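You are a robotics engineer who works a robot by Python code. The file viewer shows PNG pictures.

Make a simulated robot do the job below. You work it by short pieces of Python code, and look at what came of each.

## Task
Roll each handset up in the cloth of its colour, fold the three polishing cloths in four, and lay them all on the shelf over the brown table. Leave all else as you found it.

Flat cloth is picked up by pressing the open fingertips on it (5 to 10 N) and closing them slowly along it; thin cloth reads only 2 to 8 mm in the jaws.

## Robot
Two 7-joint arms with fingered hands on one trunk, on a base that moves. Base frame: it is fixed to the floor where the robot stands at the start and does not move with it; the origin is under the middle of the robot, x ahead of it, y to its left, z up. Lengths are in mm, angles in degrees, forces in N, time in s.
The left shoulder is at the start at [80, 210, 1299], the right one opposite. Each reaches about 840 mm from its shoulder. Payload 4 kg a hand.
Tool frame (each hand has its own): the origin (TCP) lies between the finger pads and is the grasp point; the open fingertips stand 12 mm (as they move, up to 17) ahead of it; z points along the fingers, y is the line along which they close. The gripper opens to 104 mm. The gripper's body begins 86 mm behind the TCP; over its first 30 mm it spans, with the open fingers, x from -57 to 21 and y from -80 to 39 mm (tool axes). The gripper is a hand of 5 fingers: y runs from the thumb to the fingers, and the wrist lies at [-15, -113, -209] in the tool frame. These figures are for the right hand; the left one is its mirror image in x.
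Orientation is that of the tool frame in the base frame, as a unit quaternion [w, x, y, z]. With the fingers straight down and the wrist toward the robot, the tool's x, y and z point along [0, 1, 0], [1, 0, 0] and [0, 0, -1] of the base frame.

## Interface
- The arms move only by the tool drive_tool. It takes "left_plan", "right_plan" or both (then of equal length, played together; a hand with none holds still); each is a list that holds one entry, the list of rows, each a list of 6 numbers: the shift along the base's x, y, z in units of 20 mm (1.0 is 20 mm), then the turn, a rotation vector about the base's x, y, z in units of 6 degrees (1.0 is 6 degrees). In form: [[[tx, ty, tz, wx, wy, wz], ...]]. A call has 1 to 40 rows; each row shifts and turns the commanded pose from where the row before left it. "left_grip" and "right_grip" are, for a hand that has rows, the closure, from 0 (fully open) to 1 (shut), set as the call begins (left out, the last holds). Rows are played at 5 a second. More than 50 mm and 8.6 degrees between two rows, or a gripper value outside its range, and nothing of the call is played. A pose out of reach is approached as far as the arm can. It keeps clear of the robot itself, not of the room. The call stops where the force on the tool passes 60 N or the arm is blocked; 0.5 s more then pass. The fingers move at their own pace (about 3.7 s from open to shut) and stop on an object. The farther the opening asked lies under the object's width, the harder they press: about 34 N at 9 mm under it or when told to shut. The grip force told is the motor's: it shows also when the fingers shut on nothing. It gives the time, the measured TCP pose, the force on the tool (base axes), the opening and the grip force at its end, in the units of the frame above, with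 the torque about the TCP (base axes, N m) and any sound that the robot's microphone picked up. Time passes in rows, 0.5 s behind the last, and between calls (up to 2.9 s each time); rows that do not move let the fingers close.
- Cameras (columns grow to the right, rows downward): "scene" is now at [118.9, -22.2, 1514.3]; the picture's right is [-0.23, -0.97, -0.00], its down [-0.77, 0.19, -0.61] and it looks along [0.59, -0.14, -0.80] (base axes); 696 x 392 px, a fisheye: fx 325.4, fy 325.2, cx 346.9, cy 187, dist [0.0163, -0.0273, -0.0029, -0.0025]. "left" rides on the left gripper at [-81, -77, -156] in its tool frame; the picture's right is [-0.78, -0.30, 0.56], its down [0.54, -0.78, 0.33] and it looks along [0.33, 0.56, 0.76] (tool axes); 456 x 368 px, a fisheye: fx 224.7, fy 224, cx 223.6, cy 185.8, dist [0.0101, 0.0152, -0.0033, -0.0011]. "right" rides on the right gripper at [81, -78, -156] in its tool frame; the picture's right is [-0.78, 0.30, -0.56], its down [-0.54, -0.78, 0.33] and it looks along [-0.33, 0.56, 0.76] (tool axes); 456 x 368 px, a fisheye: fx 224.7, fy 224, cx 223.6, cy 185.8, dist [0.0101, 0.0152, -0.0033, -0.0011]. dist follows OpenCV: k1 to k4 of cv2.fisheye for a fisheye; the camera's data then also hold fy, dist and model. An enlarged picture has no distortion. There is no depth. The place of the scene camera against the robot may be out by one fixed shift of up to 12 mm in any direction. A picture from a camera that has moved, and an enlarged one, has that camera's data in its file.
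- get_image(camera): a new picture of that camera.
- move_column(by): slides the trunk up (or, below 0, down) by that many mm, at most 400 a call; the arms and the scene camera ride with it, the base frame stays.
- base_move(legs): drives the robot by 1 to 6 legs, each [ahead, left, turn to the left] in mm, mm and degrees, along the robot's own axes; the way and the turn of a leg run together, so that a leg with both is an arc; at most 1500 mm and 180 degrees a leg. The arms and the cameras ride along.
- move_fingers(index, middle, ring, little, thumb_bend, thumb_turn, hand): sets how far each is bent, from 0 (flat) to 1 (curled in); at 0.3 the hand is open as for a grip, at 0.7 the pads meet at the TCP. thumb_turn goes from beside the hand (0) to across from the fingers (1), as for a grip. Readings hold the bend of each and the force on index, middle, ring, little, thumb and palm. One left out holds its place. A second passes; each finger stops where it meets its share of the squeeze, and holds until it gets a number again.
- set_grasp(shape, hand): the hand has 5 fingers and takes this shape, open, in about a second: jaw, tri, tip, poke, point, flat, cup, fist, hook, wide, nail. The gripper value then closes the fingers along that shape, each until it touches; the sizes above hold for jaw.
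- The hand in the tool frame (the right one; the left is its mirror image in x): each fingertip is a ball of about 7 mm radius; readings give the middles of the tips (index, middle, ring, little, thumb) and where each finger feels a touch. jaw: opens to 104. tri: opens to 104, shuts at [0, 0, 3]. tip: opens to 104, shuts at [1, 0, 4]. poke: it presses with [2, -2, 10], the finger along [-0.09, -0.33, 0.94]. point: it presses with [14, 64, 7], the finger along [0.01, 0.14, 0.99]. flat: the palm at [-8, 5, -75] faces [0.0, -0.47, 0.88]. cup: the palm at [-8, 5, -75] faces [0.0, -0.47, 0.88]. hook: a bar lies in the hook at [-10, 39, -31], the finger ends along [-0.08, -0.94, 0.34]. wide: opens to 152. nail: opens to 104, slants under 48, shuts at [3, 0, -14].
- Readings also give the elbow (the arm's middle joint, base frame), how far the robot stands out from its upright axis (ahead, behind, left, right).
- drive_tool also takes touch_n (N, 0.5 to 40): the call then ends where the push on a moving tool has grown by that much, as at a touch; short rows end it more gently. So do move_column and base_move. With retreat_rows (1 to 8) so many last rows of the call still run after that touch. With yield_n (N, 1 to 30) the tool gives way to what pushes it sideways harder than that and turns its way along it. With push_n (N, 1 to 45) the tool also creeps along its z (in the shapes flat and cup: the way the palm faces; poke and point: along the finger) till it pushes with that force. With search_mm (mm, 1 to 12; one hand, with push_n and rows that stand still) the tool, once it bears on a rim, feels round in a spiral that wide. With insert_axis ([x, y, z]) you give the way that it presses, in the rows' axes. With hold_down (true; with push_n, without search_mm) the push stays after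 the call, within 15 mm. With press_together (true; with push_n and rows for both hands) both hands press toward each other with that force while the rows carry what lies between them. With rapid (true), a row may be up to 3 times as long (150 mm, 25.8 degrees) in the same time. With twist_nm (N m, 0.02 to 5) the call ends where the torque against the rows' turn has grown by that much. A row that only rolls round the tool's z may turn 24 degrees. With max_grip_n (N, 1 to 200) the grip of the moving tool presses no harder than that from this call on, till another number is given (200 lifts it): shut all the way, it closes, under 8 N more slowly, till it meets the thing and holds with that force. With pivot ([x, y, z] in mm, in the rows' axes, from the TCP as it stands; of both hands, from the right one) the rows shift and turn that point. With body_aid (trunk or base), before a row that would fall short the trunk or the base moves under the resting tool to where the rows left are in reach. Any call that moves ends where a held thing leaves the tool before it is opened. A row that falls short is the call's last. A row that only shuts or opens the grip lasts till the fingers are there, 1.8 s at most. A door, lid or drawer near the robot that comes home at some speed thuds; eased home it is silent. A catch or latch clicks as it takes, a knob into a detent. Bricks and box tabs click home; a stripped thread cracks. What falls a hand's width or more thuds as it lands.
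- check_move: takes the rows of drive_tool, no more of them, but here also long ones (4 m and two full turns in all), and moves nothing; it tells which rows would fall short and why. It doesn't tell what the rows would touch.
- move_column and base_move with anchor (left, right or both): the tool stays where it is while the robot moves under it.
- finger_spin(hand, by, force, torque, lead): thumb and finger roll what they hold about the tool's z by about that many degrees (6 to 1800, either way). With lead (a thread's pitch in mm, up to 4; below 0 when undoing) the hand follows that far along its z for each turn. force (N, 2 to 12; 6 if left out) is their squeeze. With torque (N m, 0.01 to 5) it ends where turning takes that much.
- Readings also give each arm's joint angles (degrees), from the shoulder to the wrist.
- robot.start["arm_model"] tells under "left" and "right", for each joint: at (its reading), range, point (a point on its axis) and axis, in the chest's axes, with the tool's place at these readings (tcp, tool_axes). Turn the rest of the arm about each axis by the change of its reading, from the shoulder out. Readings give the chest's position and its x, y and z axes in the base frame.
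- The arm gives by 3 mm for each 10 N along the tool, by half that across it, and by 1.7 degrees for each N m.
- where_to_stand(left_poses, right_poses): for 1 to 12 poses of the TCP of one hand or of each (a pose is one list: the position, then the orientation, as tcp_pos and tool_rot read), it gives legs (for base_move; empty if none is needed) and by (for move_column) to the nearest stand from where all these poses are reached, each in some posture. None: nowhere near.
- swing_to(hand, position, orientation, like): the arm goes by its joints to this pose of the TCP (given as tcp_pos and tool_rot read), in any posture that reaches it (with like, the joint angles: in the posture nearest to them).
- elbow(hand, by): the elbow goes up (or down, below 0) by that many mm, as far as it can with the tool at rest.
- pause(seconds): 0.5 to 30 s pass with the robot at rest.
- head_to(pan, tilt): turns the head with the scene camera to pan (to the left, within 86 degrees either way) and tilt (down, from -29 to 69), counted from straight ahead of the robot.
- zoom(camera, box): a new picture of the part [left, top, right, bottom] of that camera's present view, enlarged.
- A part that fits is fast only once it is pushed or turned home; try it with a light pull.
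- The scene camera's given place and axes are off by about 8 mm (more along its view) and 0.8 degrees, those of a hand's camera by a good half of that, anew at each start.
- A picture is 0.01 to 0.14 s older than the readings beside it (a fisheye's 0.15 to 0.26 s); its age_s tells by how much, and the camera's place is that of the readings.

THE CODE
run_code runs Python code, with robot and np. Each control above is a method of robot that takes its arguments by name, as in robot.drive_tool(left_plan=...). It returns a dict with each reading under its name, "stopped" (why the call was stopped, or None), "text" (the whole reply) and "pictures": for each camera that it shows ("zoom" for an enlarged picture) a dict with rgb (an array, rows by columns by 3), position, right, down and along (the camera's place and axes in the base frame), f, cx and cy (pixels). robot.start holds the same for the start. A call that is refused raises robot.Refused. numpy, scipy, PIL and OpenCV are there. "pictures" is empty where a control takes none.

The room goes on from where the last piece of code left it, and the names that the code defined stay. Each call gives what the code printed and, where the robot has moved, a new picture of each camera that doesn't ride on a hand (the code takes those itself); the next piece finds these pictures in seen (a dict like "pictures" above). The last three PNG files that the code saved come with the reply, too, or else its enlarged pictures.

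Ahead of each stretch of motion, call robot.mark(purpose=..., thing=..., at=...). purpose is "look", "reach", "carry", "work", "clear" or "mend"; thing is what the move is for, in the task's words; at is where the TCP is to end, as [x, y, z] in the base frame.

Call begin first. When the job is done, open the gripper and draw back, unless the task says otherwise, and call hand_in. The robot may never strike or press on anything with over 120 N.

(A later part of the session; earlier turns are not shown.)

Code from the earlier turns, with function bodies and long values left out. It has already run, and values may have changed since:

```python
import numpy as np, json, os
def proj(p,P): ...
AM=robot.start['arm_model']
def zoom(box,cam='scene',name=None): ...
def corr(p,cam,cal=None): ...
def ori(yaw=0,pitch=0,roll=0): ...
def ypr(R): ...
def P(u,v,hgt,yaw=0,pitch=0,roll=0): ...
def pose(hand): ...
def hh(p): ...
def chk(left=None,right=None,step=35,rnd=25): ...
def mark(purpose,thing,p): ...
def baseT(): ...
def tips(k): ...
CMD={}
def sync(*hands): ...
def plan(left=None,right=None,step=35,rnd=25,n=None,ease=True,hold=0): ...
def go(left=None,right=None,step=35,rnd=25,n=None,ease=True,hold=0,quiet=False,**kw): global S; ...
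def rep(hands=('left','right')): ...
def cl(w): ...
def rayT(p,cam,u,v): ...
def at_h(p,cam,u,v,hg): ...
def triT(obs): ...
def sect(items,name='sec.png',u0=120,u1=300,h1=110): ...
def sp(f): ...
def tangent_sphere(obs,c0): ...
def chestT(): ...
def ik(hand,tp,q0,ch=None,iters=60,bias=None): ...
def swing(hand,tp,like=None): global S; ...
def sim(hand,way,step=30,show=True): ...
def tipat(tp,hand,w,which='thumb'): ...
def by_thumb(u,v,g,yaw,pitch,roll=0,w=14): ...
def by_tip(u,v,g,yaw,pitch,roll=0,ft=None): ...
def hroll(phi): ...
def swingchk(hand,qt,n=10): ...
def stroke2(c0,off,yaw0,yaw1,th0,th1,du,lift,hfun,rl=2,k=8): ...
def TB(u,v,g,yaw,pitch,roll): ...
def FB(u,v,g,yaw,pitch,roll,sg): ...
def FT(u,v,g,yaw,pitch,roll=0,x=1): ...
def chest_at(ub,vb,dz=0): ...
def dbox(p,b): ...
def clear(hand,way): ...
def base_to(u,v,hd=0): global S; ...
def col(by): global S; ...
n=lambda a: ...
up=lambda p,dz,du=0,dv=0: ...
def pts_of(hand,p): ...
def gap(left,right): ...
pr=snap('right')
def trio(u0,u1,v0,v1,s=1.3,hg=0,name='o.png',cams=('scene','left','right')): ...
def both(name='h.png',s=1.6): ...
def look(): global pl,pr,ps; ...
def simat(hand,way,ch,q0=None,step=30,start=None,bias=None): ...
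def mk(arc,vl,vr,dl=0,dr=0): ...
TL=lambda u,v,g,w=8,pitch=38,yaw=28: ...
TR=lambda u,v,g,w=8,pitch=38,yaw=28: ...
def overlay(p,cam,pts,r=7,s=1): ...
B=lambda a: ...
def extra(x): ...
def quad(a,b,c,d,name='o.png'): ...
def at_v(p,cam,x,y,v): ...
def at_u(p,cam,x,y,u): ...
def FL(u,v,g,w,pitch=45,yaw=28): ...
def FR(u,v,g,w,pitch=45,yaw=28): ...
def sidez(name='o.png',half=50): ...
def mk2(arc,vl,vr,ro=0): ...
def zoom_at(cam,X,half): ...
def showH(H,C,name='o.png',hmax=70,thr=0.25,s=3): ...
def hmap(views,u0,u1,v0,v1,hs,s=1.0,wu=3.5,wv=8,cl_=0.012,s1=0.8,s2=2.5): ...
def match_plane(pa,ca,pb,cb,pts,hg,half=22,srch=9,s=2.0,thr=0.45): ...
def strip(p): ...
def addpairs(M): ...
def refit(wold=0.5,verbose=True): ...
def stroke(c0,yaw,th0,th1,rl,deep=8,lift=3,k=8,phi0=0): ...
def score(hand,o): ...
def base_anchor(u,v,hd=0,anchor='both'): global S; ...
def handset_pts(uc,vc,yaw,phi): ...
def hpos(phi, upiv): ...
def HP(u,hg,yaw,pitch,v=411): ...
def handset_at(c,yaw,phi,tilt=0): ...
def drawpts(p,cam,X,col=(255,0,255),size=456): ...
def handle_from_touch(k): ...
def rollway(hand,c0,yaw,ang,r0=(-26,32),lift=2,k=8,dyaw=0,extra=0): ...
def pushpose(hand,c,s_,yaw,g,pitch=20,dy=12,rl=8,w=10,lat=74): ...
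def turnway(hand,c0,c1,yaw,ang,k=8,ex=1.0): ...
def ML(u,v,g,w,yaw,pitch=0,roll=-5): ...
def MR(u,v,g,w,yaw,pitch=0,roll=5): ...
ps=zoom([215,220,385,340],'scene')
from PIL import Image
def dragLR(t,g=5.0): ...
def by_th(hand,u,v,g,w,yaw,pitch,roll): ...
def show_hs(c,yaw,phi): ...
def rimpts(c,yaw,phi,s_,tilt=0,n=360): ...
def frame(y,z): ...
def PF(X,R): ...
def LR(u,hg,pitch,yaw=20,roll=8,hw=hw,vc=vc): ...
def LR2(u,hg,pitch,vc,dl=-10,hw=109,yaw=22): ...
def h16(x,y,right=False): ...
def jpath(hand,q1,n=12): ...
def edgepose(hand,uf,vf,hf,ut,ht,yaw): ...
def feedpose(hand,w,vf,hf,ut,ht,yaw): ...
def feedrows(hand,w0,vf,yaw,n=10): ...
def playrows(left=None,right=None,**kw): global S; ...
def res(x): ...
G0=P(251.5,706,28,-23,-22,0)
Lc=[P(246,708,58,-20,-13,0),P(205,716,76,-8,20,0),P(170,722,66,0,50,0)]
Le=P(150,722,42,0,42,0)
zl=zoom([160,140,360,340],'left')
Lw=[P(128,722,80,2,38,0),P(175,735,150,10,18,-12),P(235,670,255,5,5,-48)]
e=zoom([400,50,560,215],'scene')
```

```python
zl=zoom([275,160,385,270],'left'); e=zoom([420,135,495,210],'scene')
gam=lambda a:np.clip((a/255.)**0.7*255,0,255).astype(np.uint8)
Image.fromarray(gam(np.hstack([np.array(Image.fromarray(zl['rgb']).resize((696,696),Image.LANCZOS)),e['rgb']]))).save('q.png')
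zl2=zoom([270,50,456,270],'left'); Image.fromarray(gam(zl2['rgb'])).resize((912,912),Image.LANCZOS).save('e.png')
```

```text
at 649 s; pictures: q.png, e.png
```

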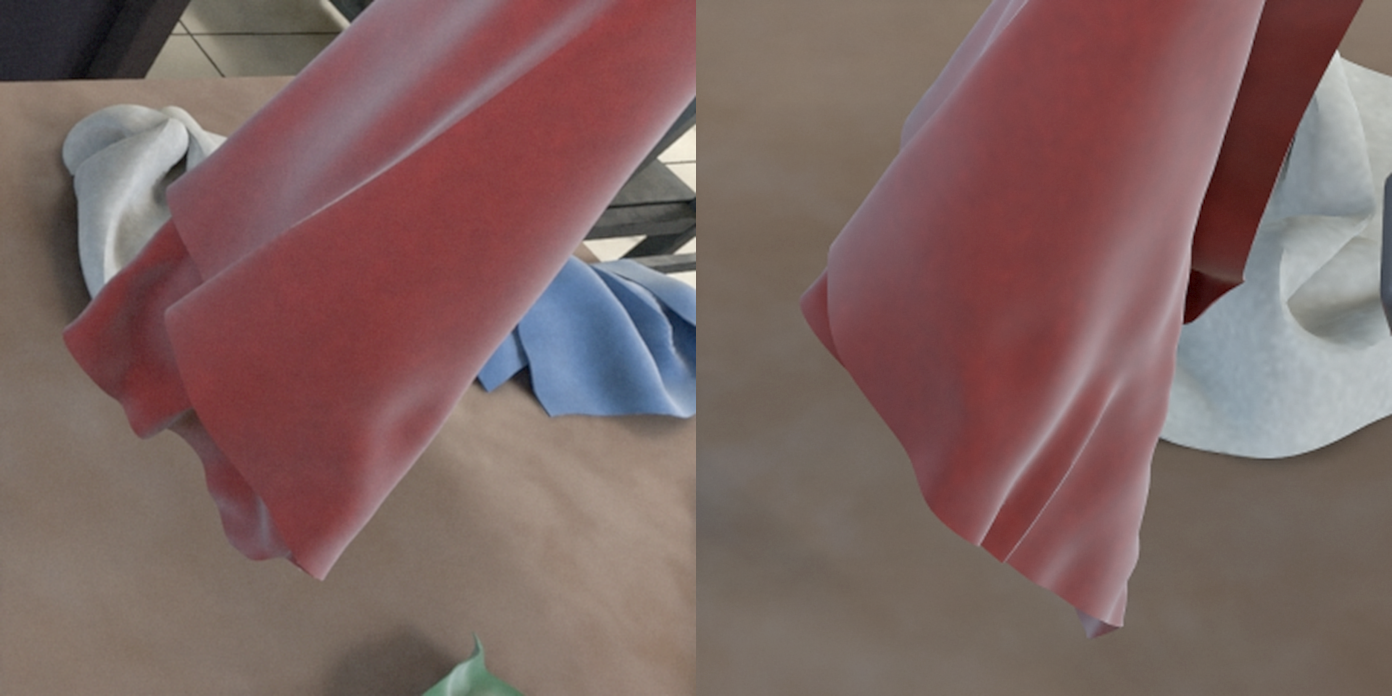

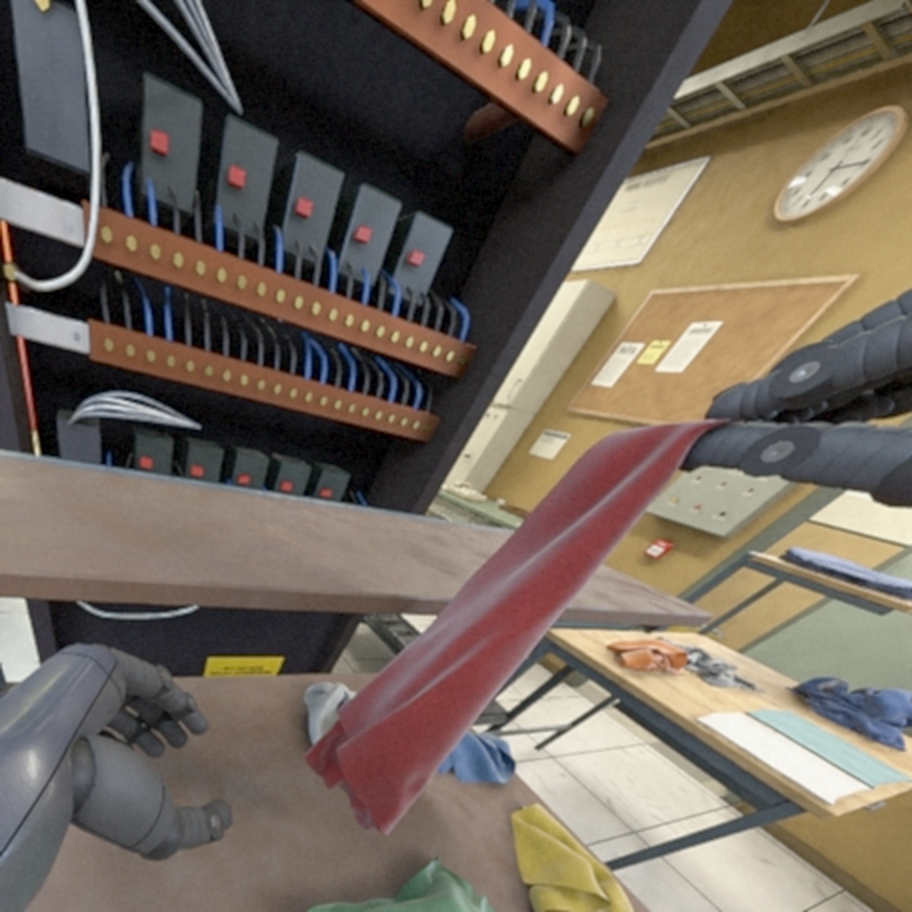

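```python
k=456/696
T=hh(pose('right')[0]); print(T)
for nm,a,b in [('lobe1',(168,190),(205,140)),('lobe2',(165,318),(132,255)),('lobe3',(322,578),(428,626)),('low-left',(64,335),(104,305)),('C',(270,560),(395,637))]:
    X,er=triT([(zl,'left',a[0]*k,a[1]*k),(e,'scene',b[0],b[1])]); print(nm,X.round(),er,'dist',np.linalg.norm(X-T).round())
zr=zoom([60,190,260,368],'right'); Image.fromarray(gam(zr['rgb'])).resize((800,800),Image.LANCZOS).save('q.png')
```

```text
[262.  455.7 445.1]
lobe1 [308. 508. 211.] [2.8 2.8] dist 245.0
lobe2 [265. 534. 210.] [0.3 0.3] dist 248.0
lobe3 [219. 440. 110.] [0.4 0.4] dist 339.0
low-left [297. 525. 153.] [0.9 0.9] dist 302.0
C [233. 438.  86.] [1.9 1.9] dist 361.0
at 649 s; pictures: q.png
```

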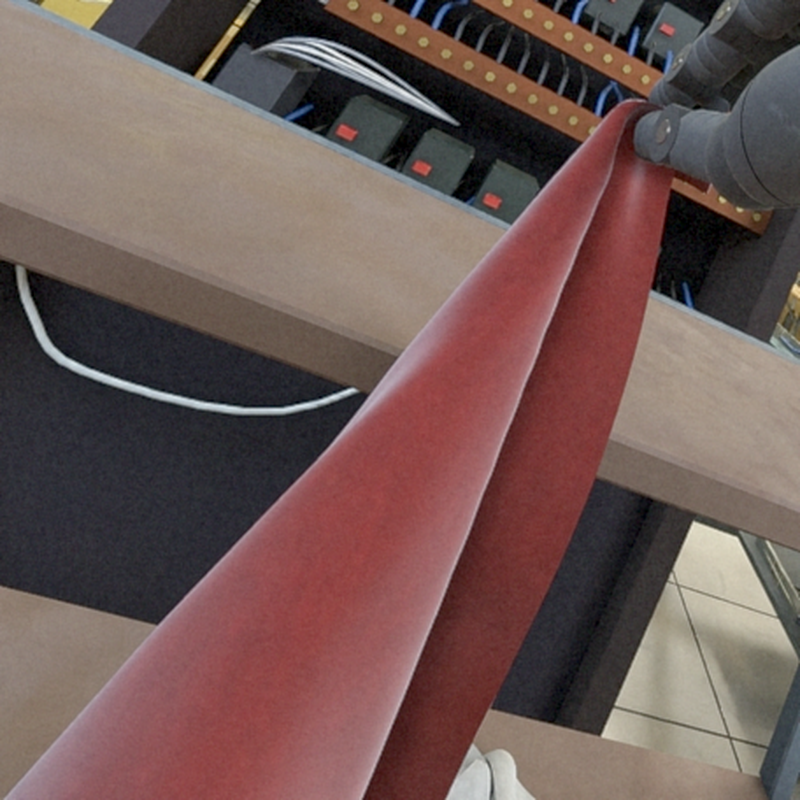

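```python
Rw=[P(258,452,372,12,55,5),P(254,520,332,25,46,5),P(252,595,296,35,40,5)]
Lw=[P(232,720,215,5,5,-48),P(225,755,165,5,5,-50)]
print(score('right',sim('right',Rw)),score('left',sim('left',Lw))); gap(Lw,Rw); clear('right',Rw)
go(left=Lw,right=Rw,step=18)
look(); both(); e=zoom([340,130,480,260],'scene'); zl=zoom([230,150,370,290],'left'); zr=zoom([30,208,190,368],'right')
Image.fromarray(gam(np.hstack([zl['rgb'],zr['rgb']]))).resize((1500,750),Image.LANCZOS).save('q.png'); Image.fromarray(gam(e['rgb'])).save('e.png')
```

```text
end [ 17.  20.  -7. 103.  56. -64. -40.   0.] min [ 17.  16.  -7. 103.  49. -64. -40.   0.] max [ 25.  20.   2. 116.  59. -36. -34.   0.] elbow [-149.2  477.4  204.2]
end [-16.   9.  16.  94.  41. -55.  10.   0.] min [-26.   9.  11.  94.  19. -63.  10.   0.] max [-16.  22.  16.  99.  41. -55.  34.   0.] elbow [-201.9  910.2  194.1]
(31, 6, 0) (48, 5, 0)
hand gap min 172 at 0 end 200
right clear (shelf, table): {'wrist': (197, 327), 'cam': (238, 346), 'neck': (156, 328), 'back': (84, 327), 'fing': (53, 322)}
L [225.3 755.6 165.4] ypr [  5.3   5.2 -49.9] F [ 1.   0.4 -1.4] w 41.8 gf 0.0 ff [0.1, 0.0, 0.0, 0.0, 0.0, 0.0] q [-16, 9, 16, 94, 41, -54, 11]
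R [251.7 596.1 296.4] ypr [35.1 40.1  5. ] F [-0.1 -1.4  1.6] w 0.0 gf 15.9 ff [0.0, 0.1, 0.0, 0.0, 0.0, 0.0] q [17, 19, -7, 104, 56, -64, -40]
at 654 s; pictures: scene, h.png, q.png, e.png
```

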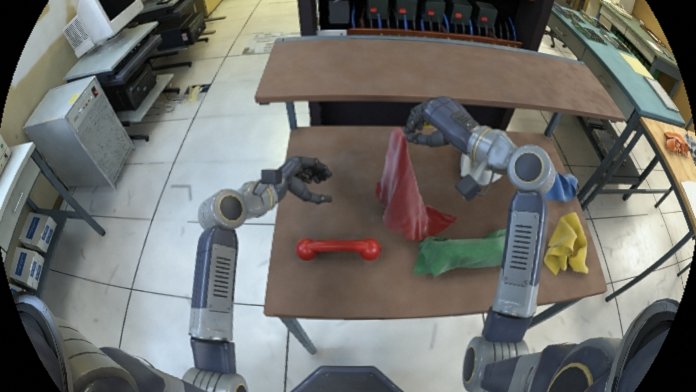

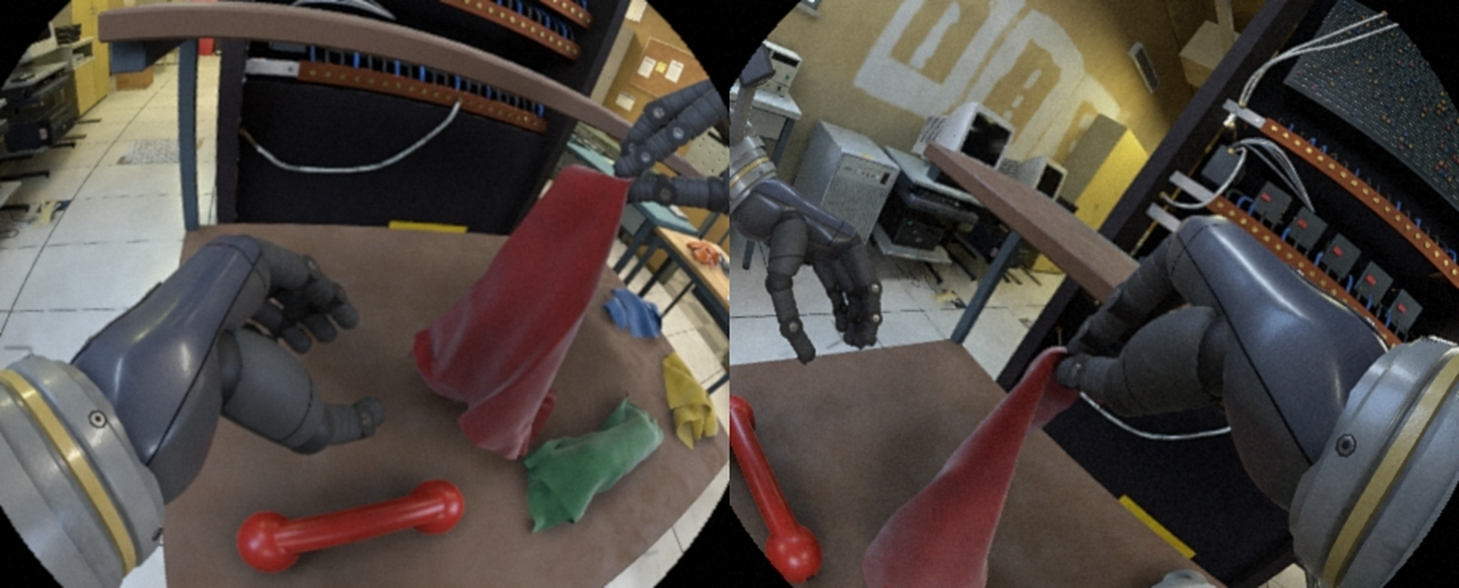

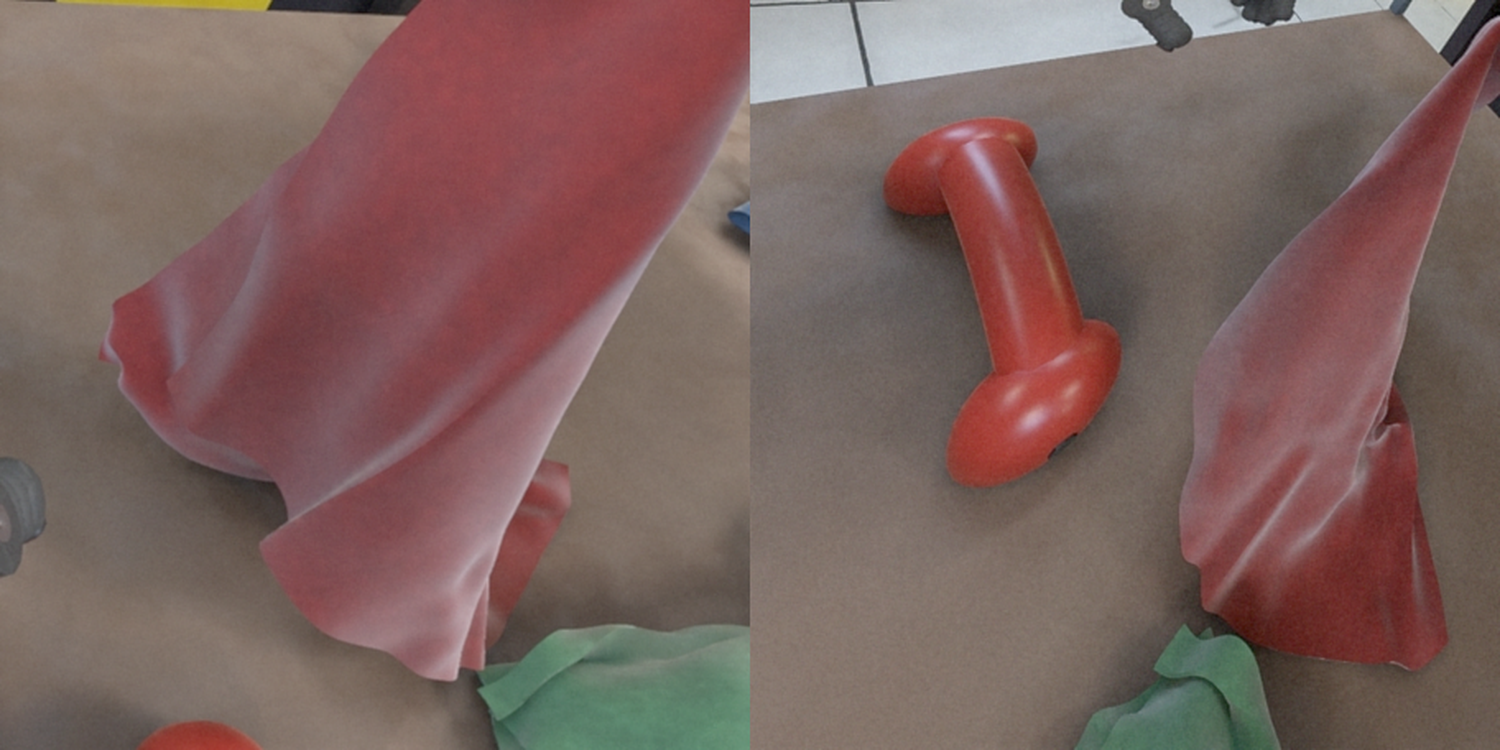

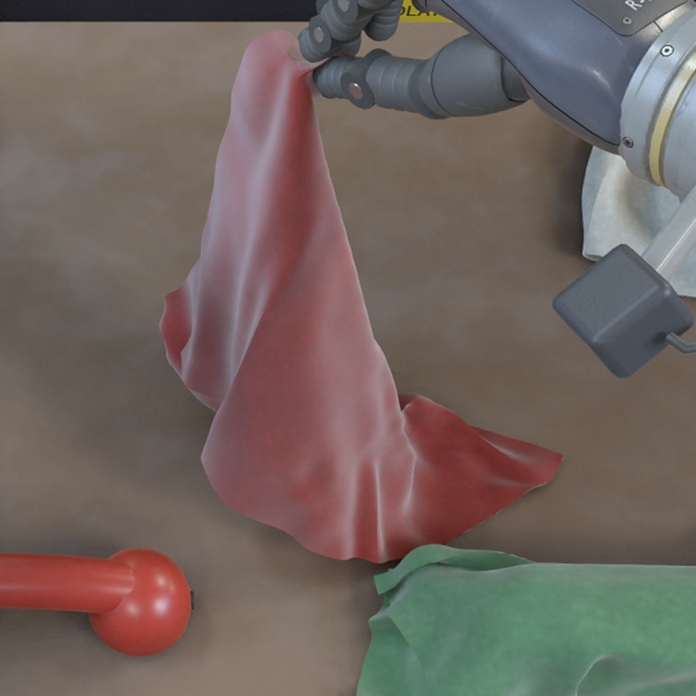

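```python
zl=zoom([250,185,310,260],'left'); e=zoom([368,170,408,215],'scene')
Image.fromarray(gam(np.hstack([np.array(Image.fromarray(zl['rgb']).resize((696,696),Image.LANCZOS)),e['rgb']]))).save('q.png')
```

```text
at 654 s; pictures: q.png
```

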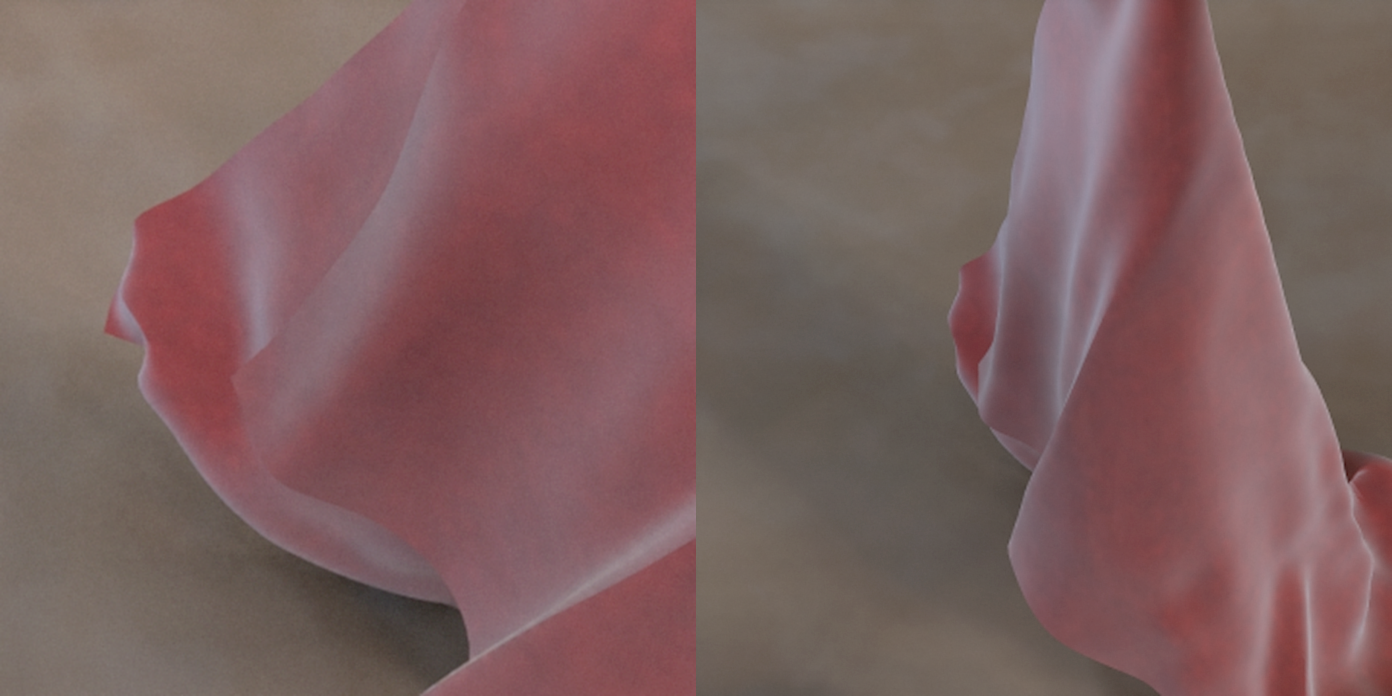

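```python
k=456/696
T=hh(pose('right')[0])
for nm,a,b in [('B?',(232,378),(283,368)),('B? alt',(232,378),(296,345)),('edge2',(275,478),(292,425)),('inner1',(137,217),(263,268)),('inner2',(140,380),(262,375)),('inner0',(120,295),(252,318)),('lobe2',(470,660),(313,548))]:
    X,er=triT([(zl,'left',a[0]*k,a[1]*k),(e,'scene',b[0],b[1])]); print(nm,X.round(),er,'dist',np.linalg.norm(X-T).round())
print(rayT(zl,'left',232*k,378*k),rayT(e,'scene',283,368))
```

```text
B? [286. 637.  54.] [0.6 0.6] dist 248.0
B? alt [292. 633.  52.] [4.4 4.4] dist 251.0
edge2 [267. 635.  51.] [0.7 0.7] dist 249.0
inner1 [325. 641.  53.] [1.1 1.1] dist 258.0
inner2 [301. 641.  30.] [0.1 0.1] dist 275.0
inner0 [314. 644.  41.] [0.6 0.6] dist 267.0
lobe2 [218. 631.  71.] [4.3 4.3] dist 231.0
(array([124.4, 812.8, 322.7]), array([ 0.4, -0.5, -0.7])) (array([-170.8,  701.6,  703.9]), array([ 0.6, -0.1, -0.8]))
at 654 s; pictures: none, as the robot has not moved
```

```python
Rw=[P(268,665,285,58,36,5)]
Lw=[P(250,815,160,0,3,-50)]
print(score('right',sim('right',Rw)),score('left',sim('left',Lw))); gap(Lw,Rw); clear('right',Rw); clear('left',Lw)
go(left=Lw,right=Rw,step=16)
look(); both(); e=zoom([320,130,440,250],'scene'); zl=zoom([230,160,340,280],'left')
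Image.fromarray(gam(np.hstack([np.array(Image.fromarray(zl['rgb']).resize((696,696),Image.LANCZOS)),e['rgb']]))).save('q.png')
```

```text
end [ 13.  35. -11.  82.  69. -75. -52.   0.] min [ 13.  20. -11.  82.  56. -75. -52.   0.] max [ 17.  35.  -7. 103.  69. -65. -40.   0.] elbow [-77.3 467.2 235.3]
end [ -6.  19.  20.  83.  47. -69.  -4.   0.] min [-16.   9.  16.  83.  40. -69.  -4.   0.] max [ -6.  19.  20.  94.  47. -55.  11.   0.] elbow [-151.1  909.   203. ]
(40, 5, 0) (46, 7, 0)
hand gap min 193 at 30 end 193
right clear (shelf, table): {'wrist': (111, 327), 'cam': (191, 346), 'neck': (89, 327), 'back': (45, 319), 'fing': (30, 311)}
left clear (shelf, table): {'wrist': (167, 223), 'cam': (148, 294), 'neck': (134, 204), 'back': (82, 167), 'fing': (95, 153)}
L [250.3 815.1 159.2] ypr [ -0.1   3.3 -50.1] F [ 2.  -0.6 -3.2] w 41.8 gf 0.0 ff [0.1, 0.0, 0.0, 0.0, 0.0, 0.0] q [-6, 18, 20, 84, 48, -69, -4]
R [268.2 665.5 285.2] ypr [58.  36.2  4.9] F [-1.5 -0.8 -0.7] w 0.0 gf 16.1 ff [0.1, 0.0, 0.1, 0.1, 0.0, 0.1] q [12, 34, -10, 83, 68, -75, -51]
at 657 s; pictures: scene, h.png, q.png
```

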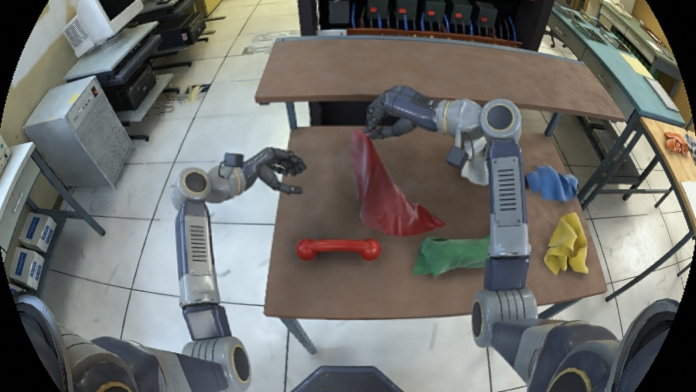

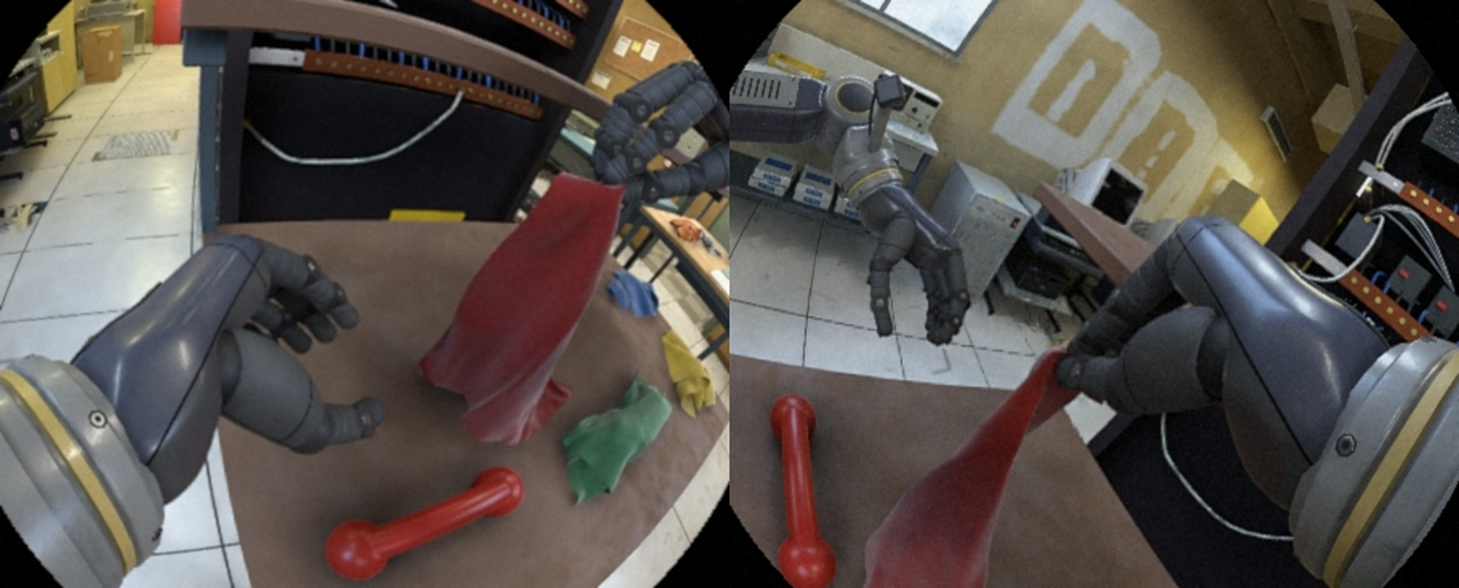

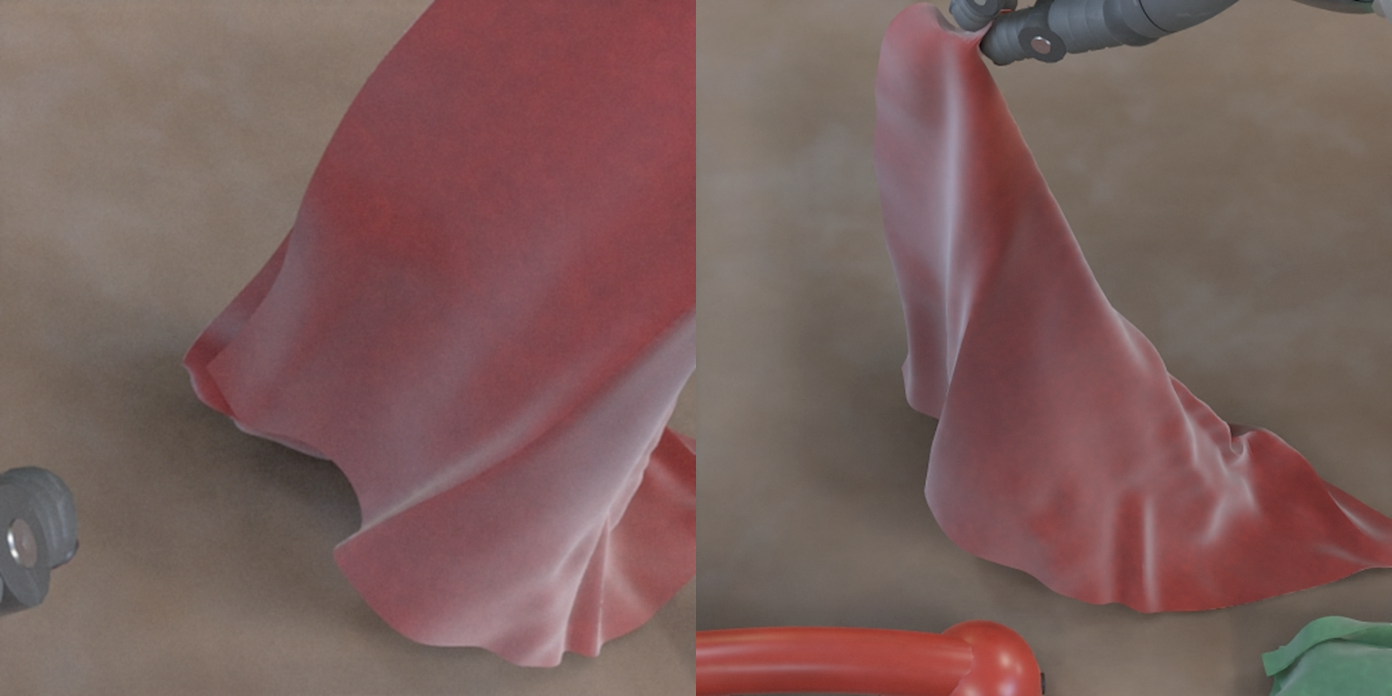

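```python
zl=zoom([250,190,305,260],'left'); e=zoom([345,175,380,212],'scene')
Image.fromarray(gam(np.hstack([np.array(Image.fromarray(zl['rgb']).resize((696,696),Image.LANCZOS)),e['rgb']]))).save('q.png')
```

```text
at 657 s; pictures: q.png
```

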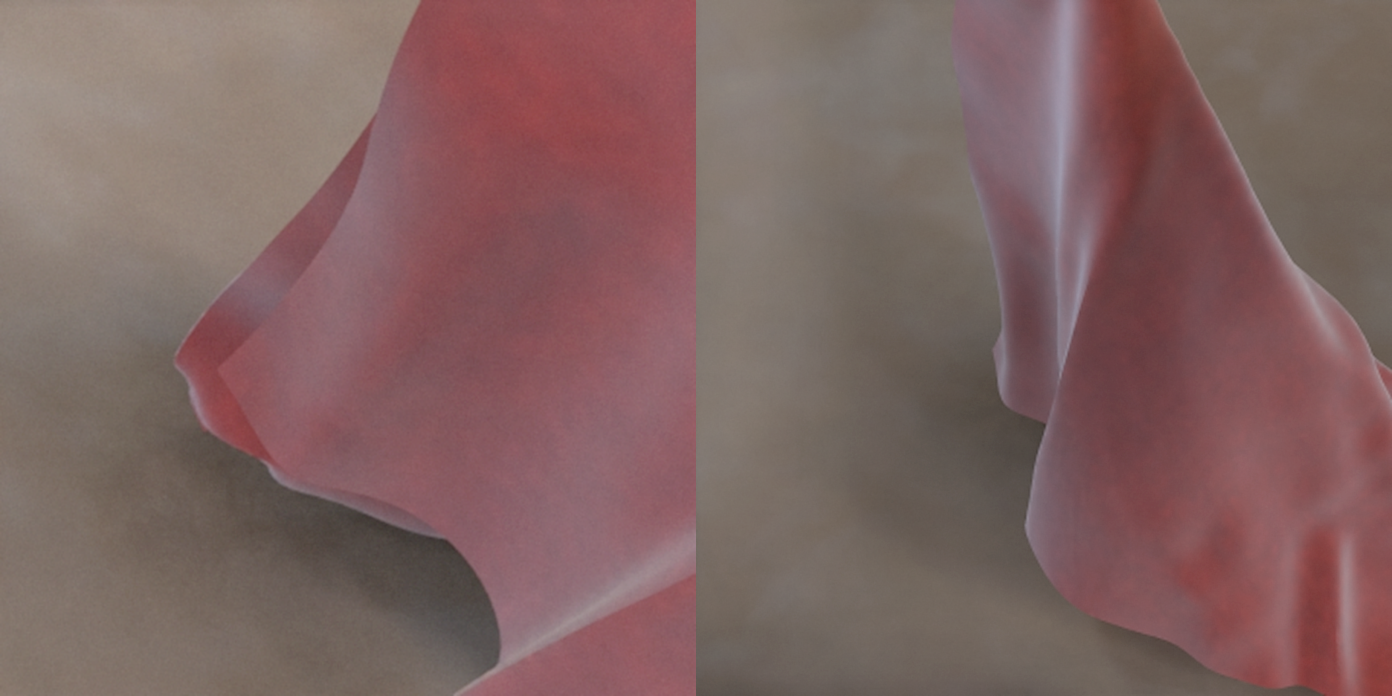

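```python
T=hh(pose('right')[0])
for nm,a,b in [('B',(219,370),(298,350)),('edge2',(275,465),(306,402)),('lobe2',(500,662),(331,528))]:
    X,er=triT([(zl,'left',a[0]*k,a[1]*k),(e,'scene',b[0],b[1])]); print(nm,X.round(),er,'dist',np.linalg.norm(X-T).round())
for px in ((176,358),(205,428),(280,484),(440,538)):
    print(px,[(at_h(zl,'left',px[0]*k,px[1]*k,g).round().tolist(),round(np.linalg.norm(at_h(zl,'left',px[0]*k,px[1]*k,g)-T))) for g in (0,15,30,45)])
```

```text
B [297. 695.  43.] [1. 1.] dist 246.0
edge2 [279. 693.  41.] [0.7 0.7] dist 246.0
lobe2 [232. 684.  54.] [4.1 4.1] dist 235.0
(176, 358) [([322.0, 675.0, 0.0], 290), ([314.0, 685.0, 15.0], 275), ([306.0, 694.0, 30.0], 260), ([299.0, 704.0, 45.0], 245)]
(205, 428) [([306.0, 676.0, 0.0], 288), ([299.0, 686.0, 15.0], 273), ([292.0, 695.0, 30.0], 258), ([286.0, 705.0, 45.0], 244)]
(280, 484) [([292.0, 666.0, 0.0], 286), ([286.0, 676.0, 15.0], 271), ([280.0, 686.0, 30.0], 256), ([274.0, 697.0, 45.0], 242)]
(440, 538) [([275.0, 639.0, 0.0], 286), ([270.0, 651.0, 15.0], 271), ([264.0, 662.0, 30.0], 255), ([259.0, 673.0, 45.0], 241)]
at 657 s; pictures: none, as the robot has not moved
```

```python
for yw,pt,ro in ((-40,12,-45),(-40,15,-52),(-38,20,-55)):
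    R=ori(yw,pt,ro); w=36
    th=np.array([281,701,62.]); Gq=PF(th-R.apply([0,-w/2-7.8,2.5]),R); zg=R.apply([0,0,1])
    pre=(Gq[0]-zg*20+np.array([4,40,8]),R)
    o=sim('left',[pre,Gq]); print(hh(Gq[0]).round(),score('left',o),[hh(Gq[0]+R.apply(f)).round() for f in ([-6,25.3,4],[11,25.3,4],[27,25,0])])
    clear('left',[pre,Gq]); gap([pre,Gq],[CMD['right']])
```

```text
end [ -1.  66.  17.   2.  59. -62. -71. 114.] min [ -6.  19.  14.   2.  47. -75. -71.   0.] max [  2.  67.  20.  83.  59. -62.  -4. 114.] elbow [ 39.1 916.  354.6]
[301. 686.  69.] (0, 17, 114) [array([315., 665.,  76.]), array([325., 673.,  64.]), array([335., 683.,  56.])]
left clear (shelf, table): {'wrist': (37, 125), 'cam': (74, 193), 'neck': (64, 110), 'back': (72, 83), 'fing': (95, 70)}
hand gap min 132 at 30 end 132
end [  2.  66.  18.   2.  61. -68. -72. 123.] min [ -6.  19.  16.   2.  47. -76. -76.   0.] max [  7.  71.  20.  83.  62. -67.  -4. 180.] elbow [ 38.2 927.3 352.8]
[301. 687.  70.] (0, 24, 180) [array([315., 666.,  79.]), array([324., 672.,  66.]), array([334., 680.,  56.])]
left clear (shelf, table): {'wrist': (61, 99), 'cam': (71, 180), 'neck': (77, 92), 'back': (74, 75), 'fing': (95, 69)}
hand gap min 153 at 30 end 153
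end [  4.  65.  20.   2.  65. -70. -78. 140.] min [ -6.  19.  18.   2.  47. -76. -82.   0.] max [  9.  70.  20.  83.  65. -69.  -4. 193.] elbow [ 36.8 935.  350.4]
[301. 688.  72.] (0, 22, 193) [array([315., 669.,  83.]), array([325., 673.,  70.]), array([335., 681.,  60.])]
left clear (shelf, table): {'wrist': (84, 80), 'cam': (85, 168), 'neck': (89, 80), 'back': (76, 72), 'fing': (95, 72)}
hand gap min 171 at 30 end 171
at 657 s; pictures: none, as the robot has not moved
```

```python
import inspect
look(); both()
```

```text
at 657 s; pictures: h.png
```

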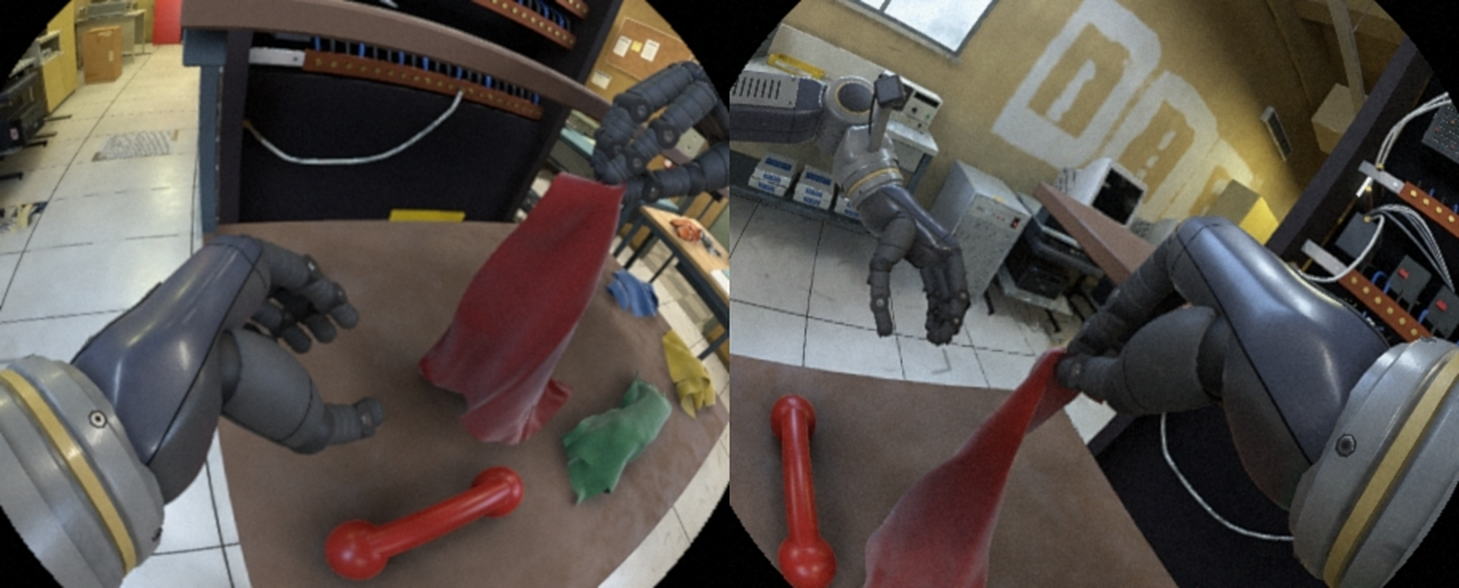

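```python
Image.fromarray(ps['rgb']).resize((1392,784),Image.LANCZOS).save('s.png')
print(baseT(), chestT()[0])
print(AM['left']['range'],AM['right']['range'])
```

```text
[-309.   711.2    0.1] [-304.2  713.  1314.3]
[[-107.0, 107.0], [-66.0, 124.0], [-147.0, 147.0], [2.0, 147.0], [-164.0, 164.0], [-115.0, 115.0], [-172.0, 172.0]] [[-107.0, 107.0], [-66.0, 124.0], [-147.0, 147.0], [2.0, 147.0], [-164.0, 164.0], [-115.0, 115.0], [-172.0, 172.0]]
at 657 s; pictures: s.png
```

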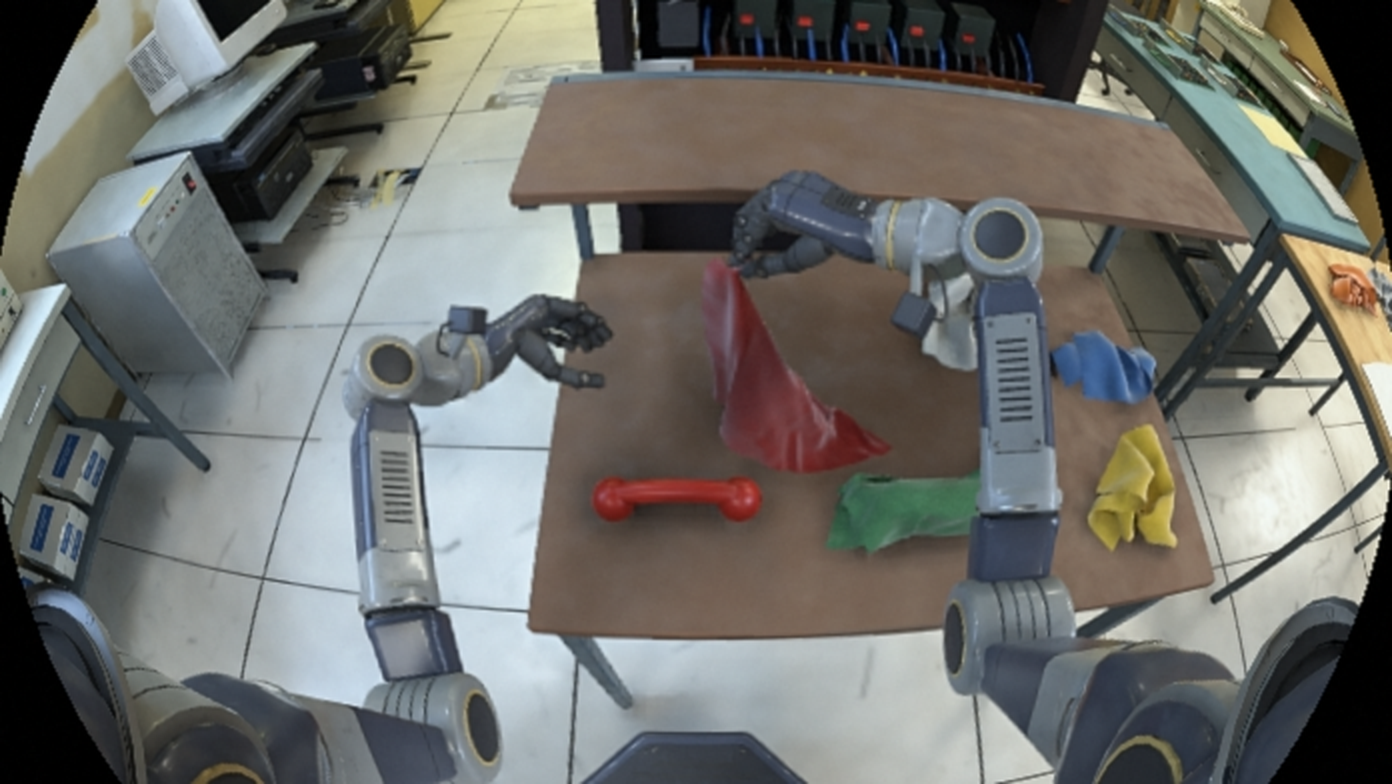

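```python
z1=zoom_at('scene',[280,690,180],60); z2=zoom_at('left',[285,690,150],110); z3=zoom_at('right',[280,680,240],70); z4=zoom_at('left',[275,680,270],45)
def tile(ims,name='o.png',H=600):
    out=[]
    for a in ims:
        a=a['rgb'] if isinstance(a,dict) else np.array(a)
        I=Image.fromarray(gam(a)); out.append(np.array(I.resize((int(I.width*H/I.height),H),Image.LANCZOS)))
    Image.fromarray(np.hstack(out)).save(name)
tile([z1,z2],'o.png',700); tile([z3,z4],'h.png',700)
print([z['rgb'].shape for z in (z1,z2,z3,z4)])
print(tips('right'))
```

```text
[(696, 696, 3), (456, 456, 3), (456, 456, 3), (456, 456, 3)]
[[268.8 671.2 284.2]
 [277.  662.8 281.6]
 [291.6 652.8 282.7]
 [303.6 639.3 294. ]
 [264.6 662.1 276.8]]
at 657 s; pictures: o.png, h.png
```

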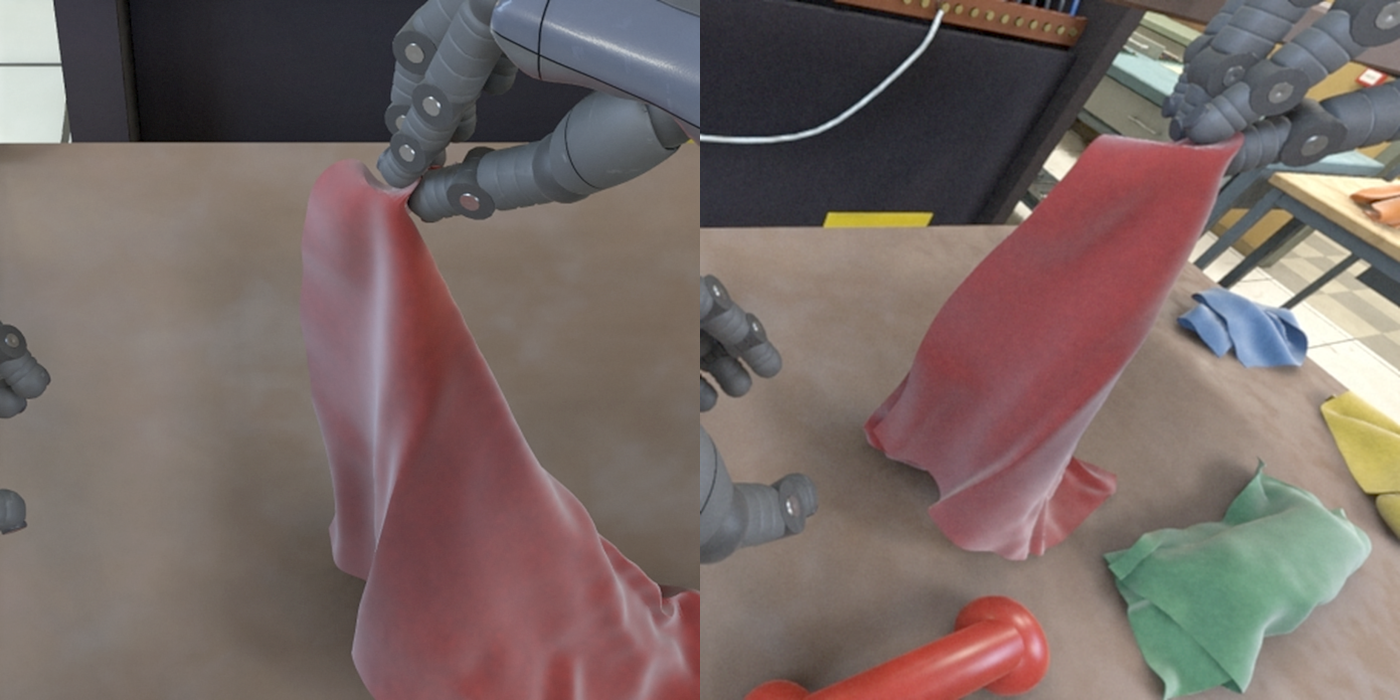

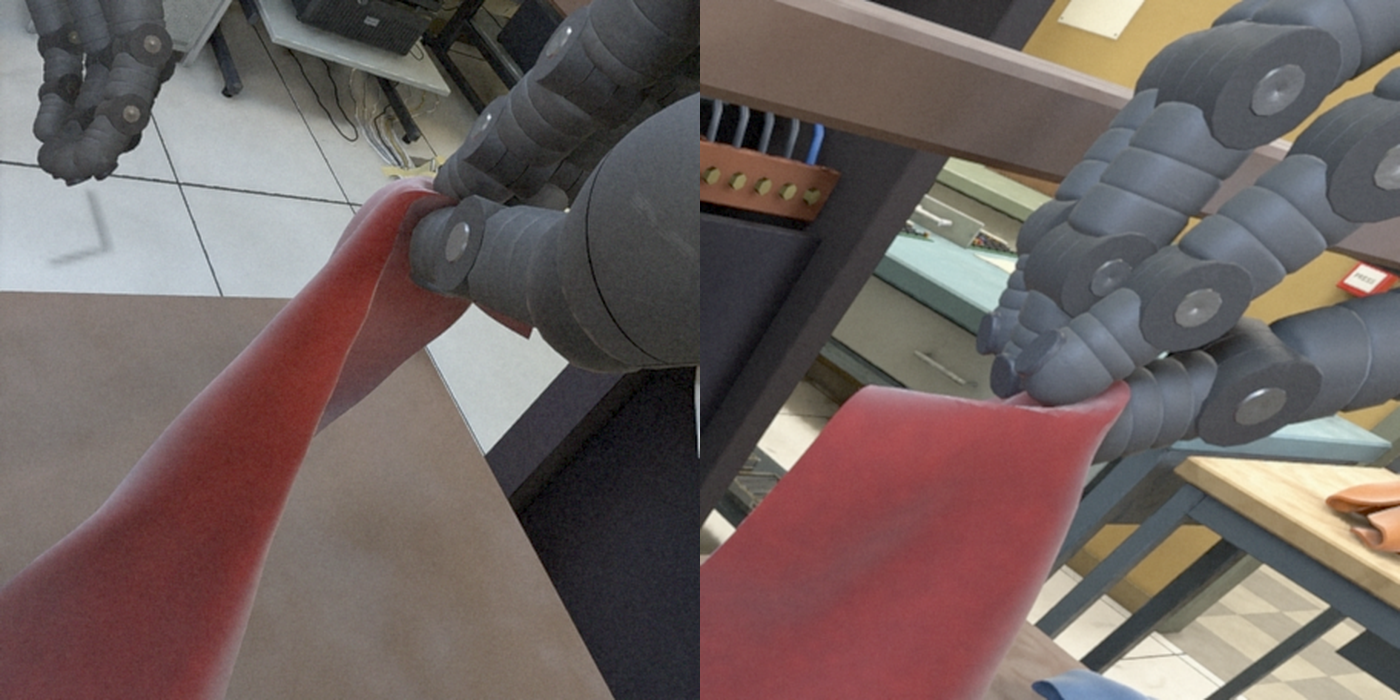

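```python
for ub in (-309,-270,-250):
  for R_ in [(-40,12,-45),(-50,15,-30),(-55,20,-25),(-60,15,-20),(-65,20,-15),(-70,25,-10)]:
    g=by_thumb(283,701,62,*R_,w=36)
    ch=chest_at(ub,711)
    st=up(CMD['left'],0,du=ub+309)
    pre=(g[0]-g[1].apply([0,0,50]),g[1])
    o=simat('left',[pre,g],ch,start=st)
    print(ub,R_,hh(g[0]).round(),score('left',o),o[-1].round().astype(int).tolist())
```

```text
-309 (-40, 12, -45) [303. 687.  70.] (0, 25, 53) [-2, 62, 16, 2, 58, -65, -66, 53, 27, 911, 337]
-309 (-50, 15, -30) [300. 684.  72.] (9, 11, 0) [-6, 56, 11, 11, 55, -65, -69, 0, 7, 893, 310]
-309 (-55, 20, -25) [297. 683.  74.] (14, 8, 0) [-7, 53, 11, 16, 58, -67, -76, 0, -2, 894, 298]
-309 (-60, 15, -20) [296. 681.  72.] (15, 7, 0) [-8, 55, 7, 17, 53, -67, -73, 0, 1, 888, 303]
-309 (-65, 20, -15) [293. 681.  74.] (20, 6, 0) [-8, 51, 8, 22, 56, -68, -81, 0, -10, 890, 290]
-309 (-70, 25, -10) [291. 681.  76.] (22, 7, 0) [-7, 49, 8, 24, 60, -69, -89, 0, -18, 893, 282]
-270 (-40, 12, -45) [303. 687.  70.] (20, 12, 0) [-6, 47, 14, 22, 59, -71, -56, 0, 12, 896, 273]
-270 (-50, 15, -30) [300. 684.  72.] (33, 6, 0) [-9, 42, 10, 35, 55, -70, -59, 0, -6, 891, 258]
-270 (-55, 20, -25) [297. 683.  74.] (35, 6, 0) [-9, 40, 9, 37, 58, -71, -67, 0, -13, 892, 252]
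-270 (-60, 15, -20) [296. 681.  72.] (37, 6, 0) [-10, 42, 6, 39, 52, -71, -65, 0, -7, 890, 257]
-270 (-65, 20, -15) [293. 681.  74.] (37, 6, 0) [-9, 40, 7, 41, 56, -72, -73, 0, -16, 892, 250]
-270 (-70, 25, -10) [291. 681.  76.] (36, 6, 0) [-9, 38, 7, 42, 60, -72, -82, 0, -24, 894, 244]
-250 (-40, 12, -45) [303. 687.  70.] (31, 9, 0) [-8, 40, 14, 33, 59, -73, -52, 0, 6, 894, 251]
-250 (-50, 15, -30) [300. 684.  72.] (37, 6, 0) [-10, 37, 9, 43, 55, -72, -57, 0, -8, 892, 242]
-250 (-55, 20, -25) [297. 683.  74.] (37, 6, 0) [-10, 35, 9, 45, 58, -72, -65, 0, -15, 893, 237]
-250 (-60, 15, -20) [296. 681.  72.] (36, 6, 0) [-10, 37, 6, 46, 52, -73, -62, 0, -8, 891, 242]
-250 (-65, 20, -15) [293. 681.  74.] (36, 6, 0) [-10, 35, 6, 49, 56, -73, -71, 0, -17, 893, 236]
-250 (-70, 25, -10) [291. 681.  76.] (35, 6, 0) [-10, 33, 7, 49, 60, -73, -80, 0, -25, 895, 231]
at 657 s; pictures: none, as the robot has not moved
```

```python
z1=zoom_at('scene',[280,680,50],40); z2=zoom_at('left',[285,690,50],45)
print(proj(corr(pr,'right'),B([297,695,43])))
z3=zoom([0,168,200,368],'right')
X=np.array([[297,695,43],[302,693,65],[279,693,41],[232,684,54]],float)
tile([drawpts(z1,'scene',X,(0,255,255),696),drawpts(z2,'left',X,(0,255,255),696)],'o.png',696)
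tile([z3],'h.png',600)
```

```text
[137.7 315.7]
at 657 s; pictures: o.png, h.png
```

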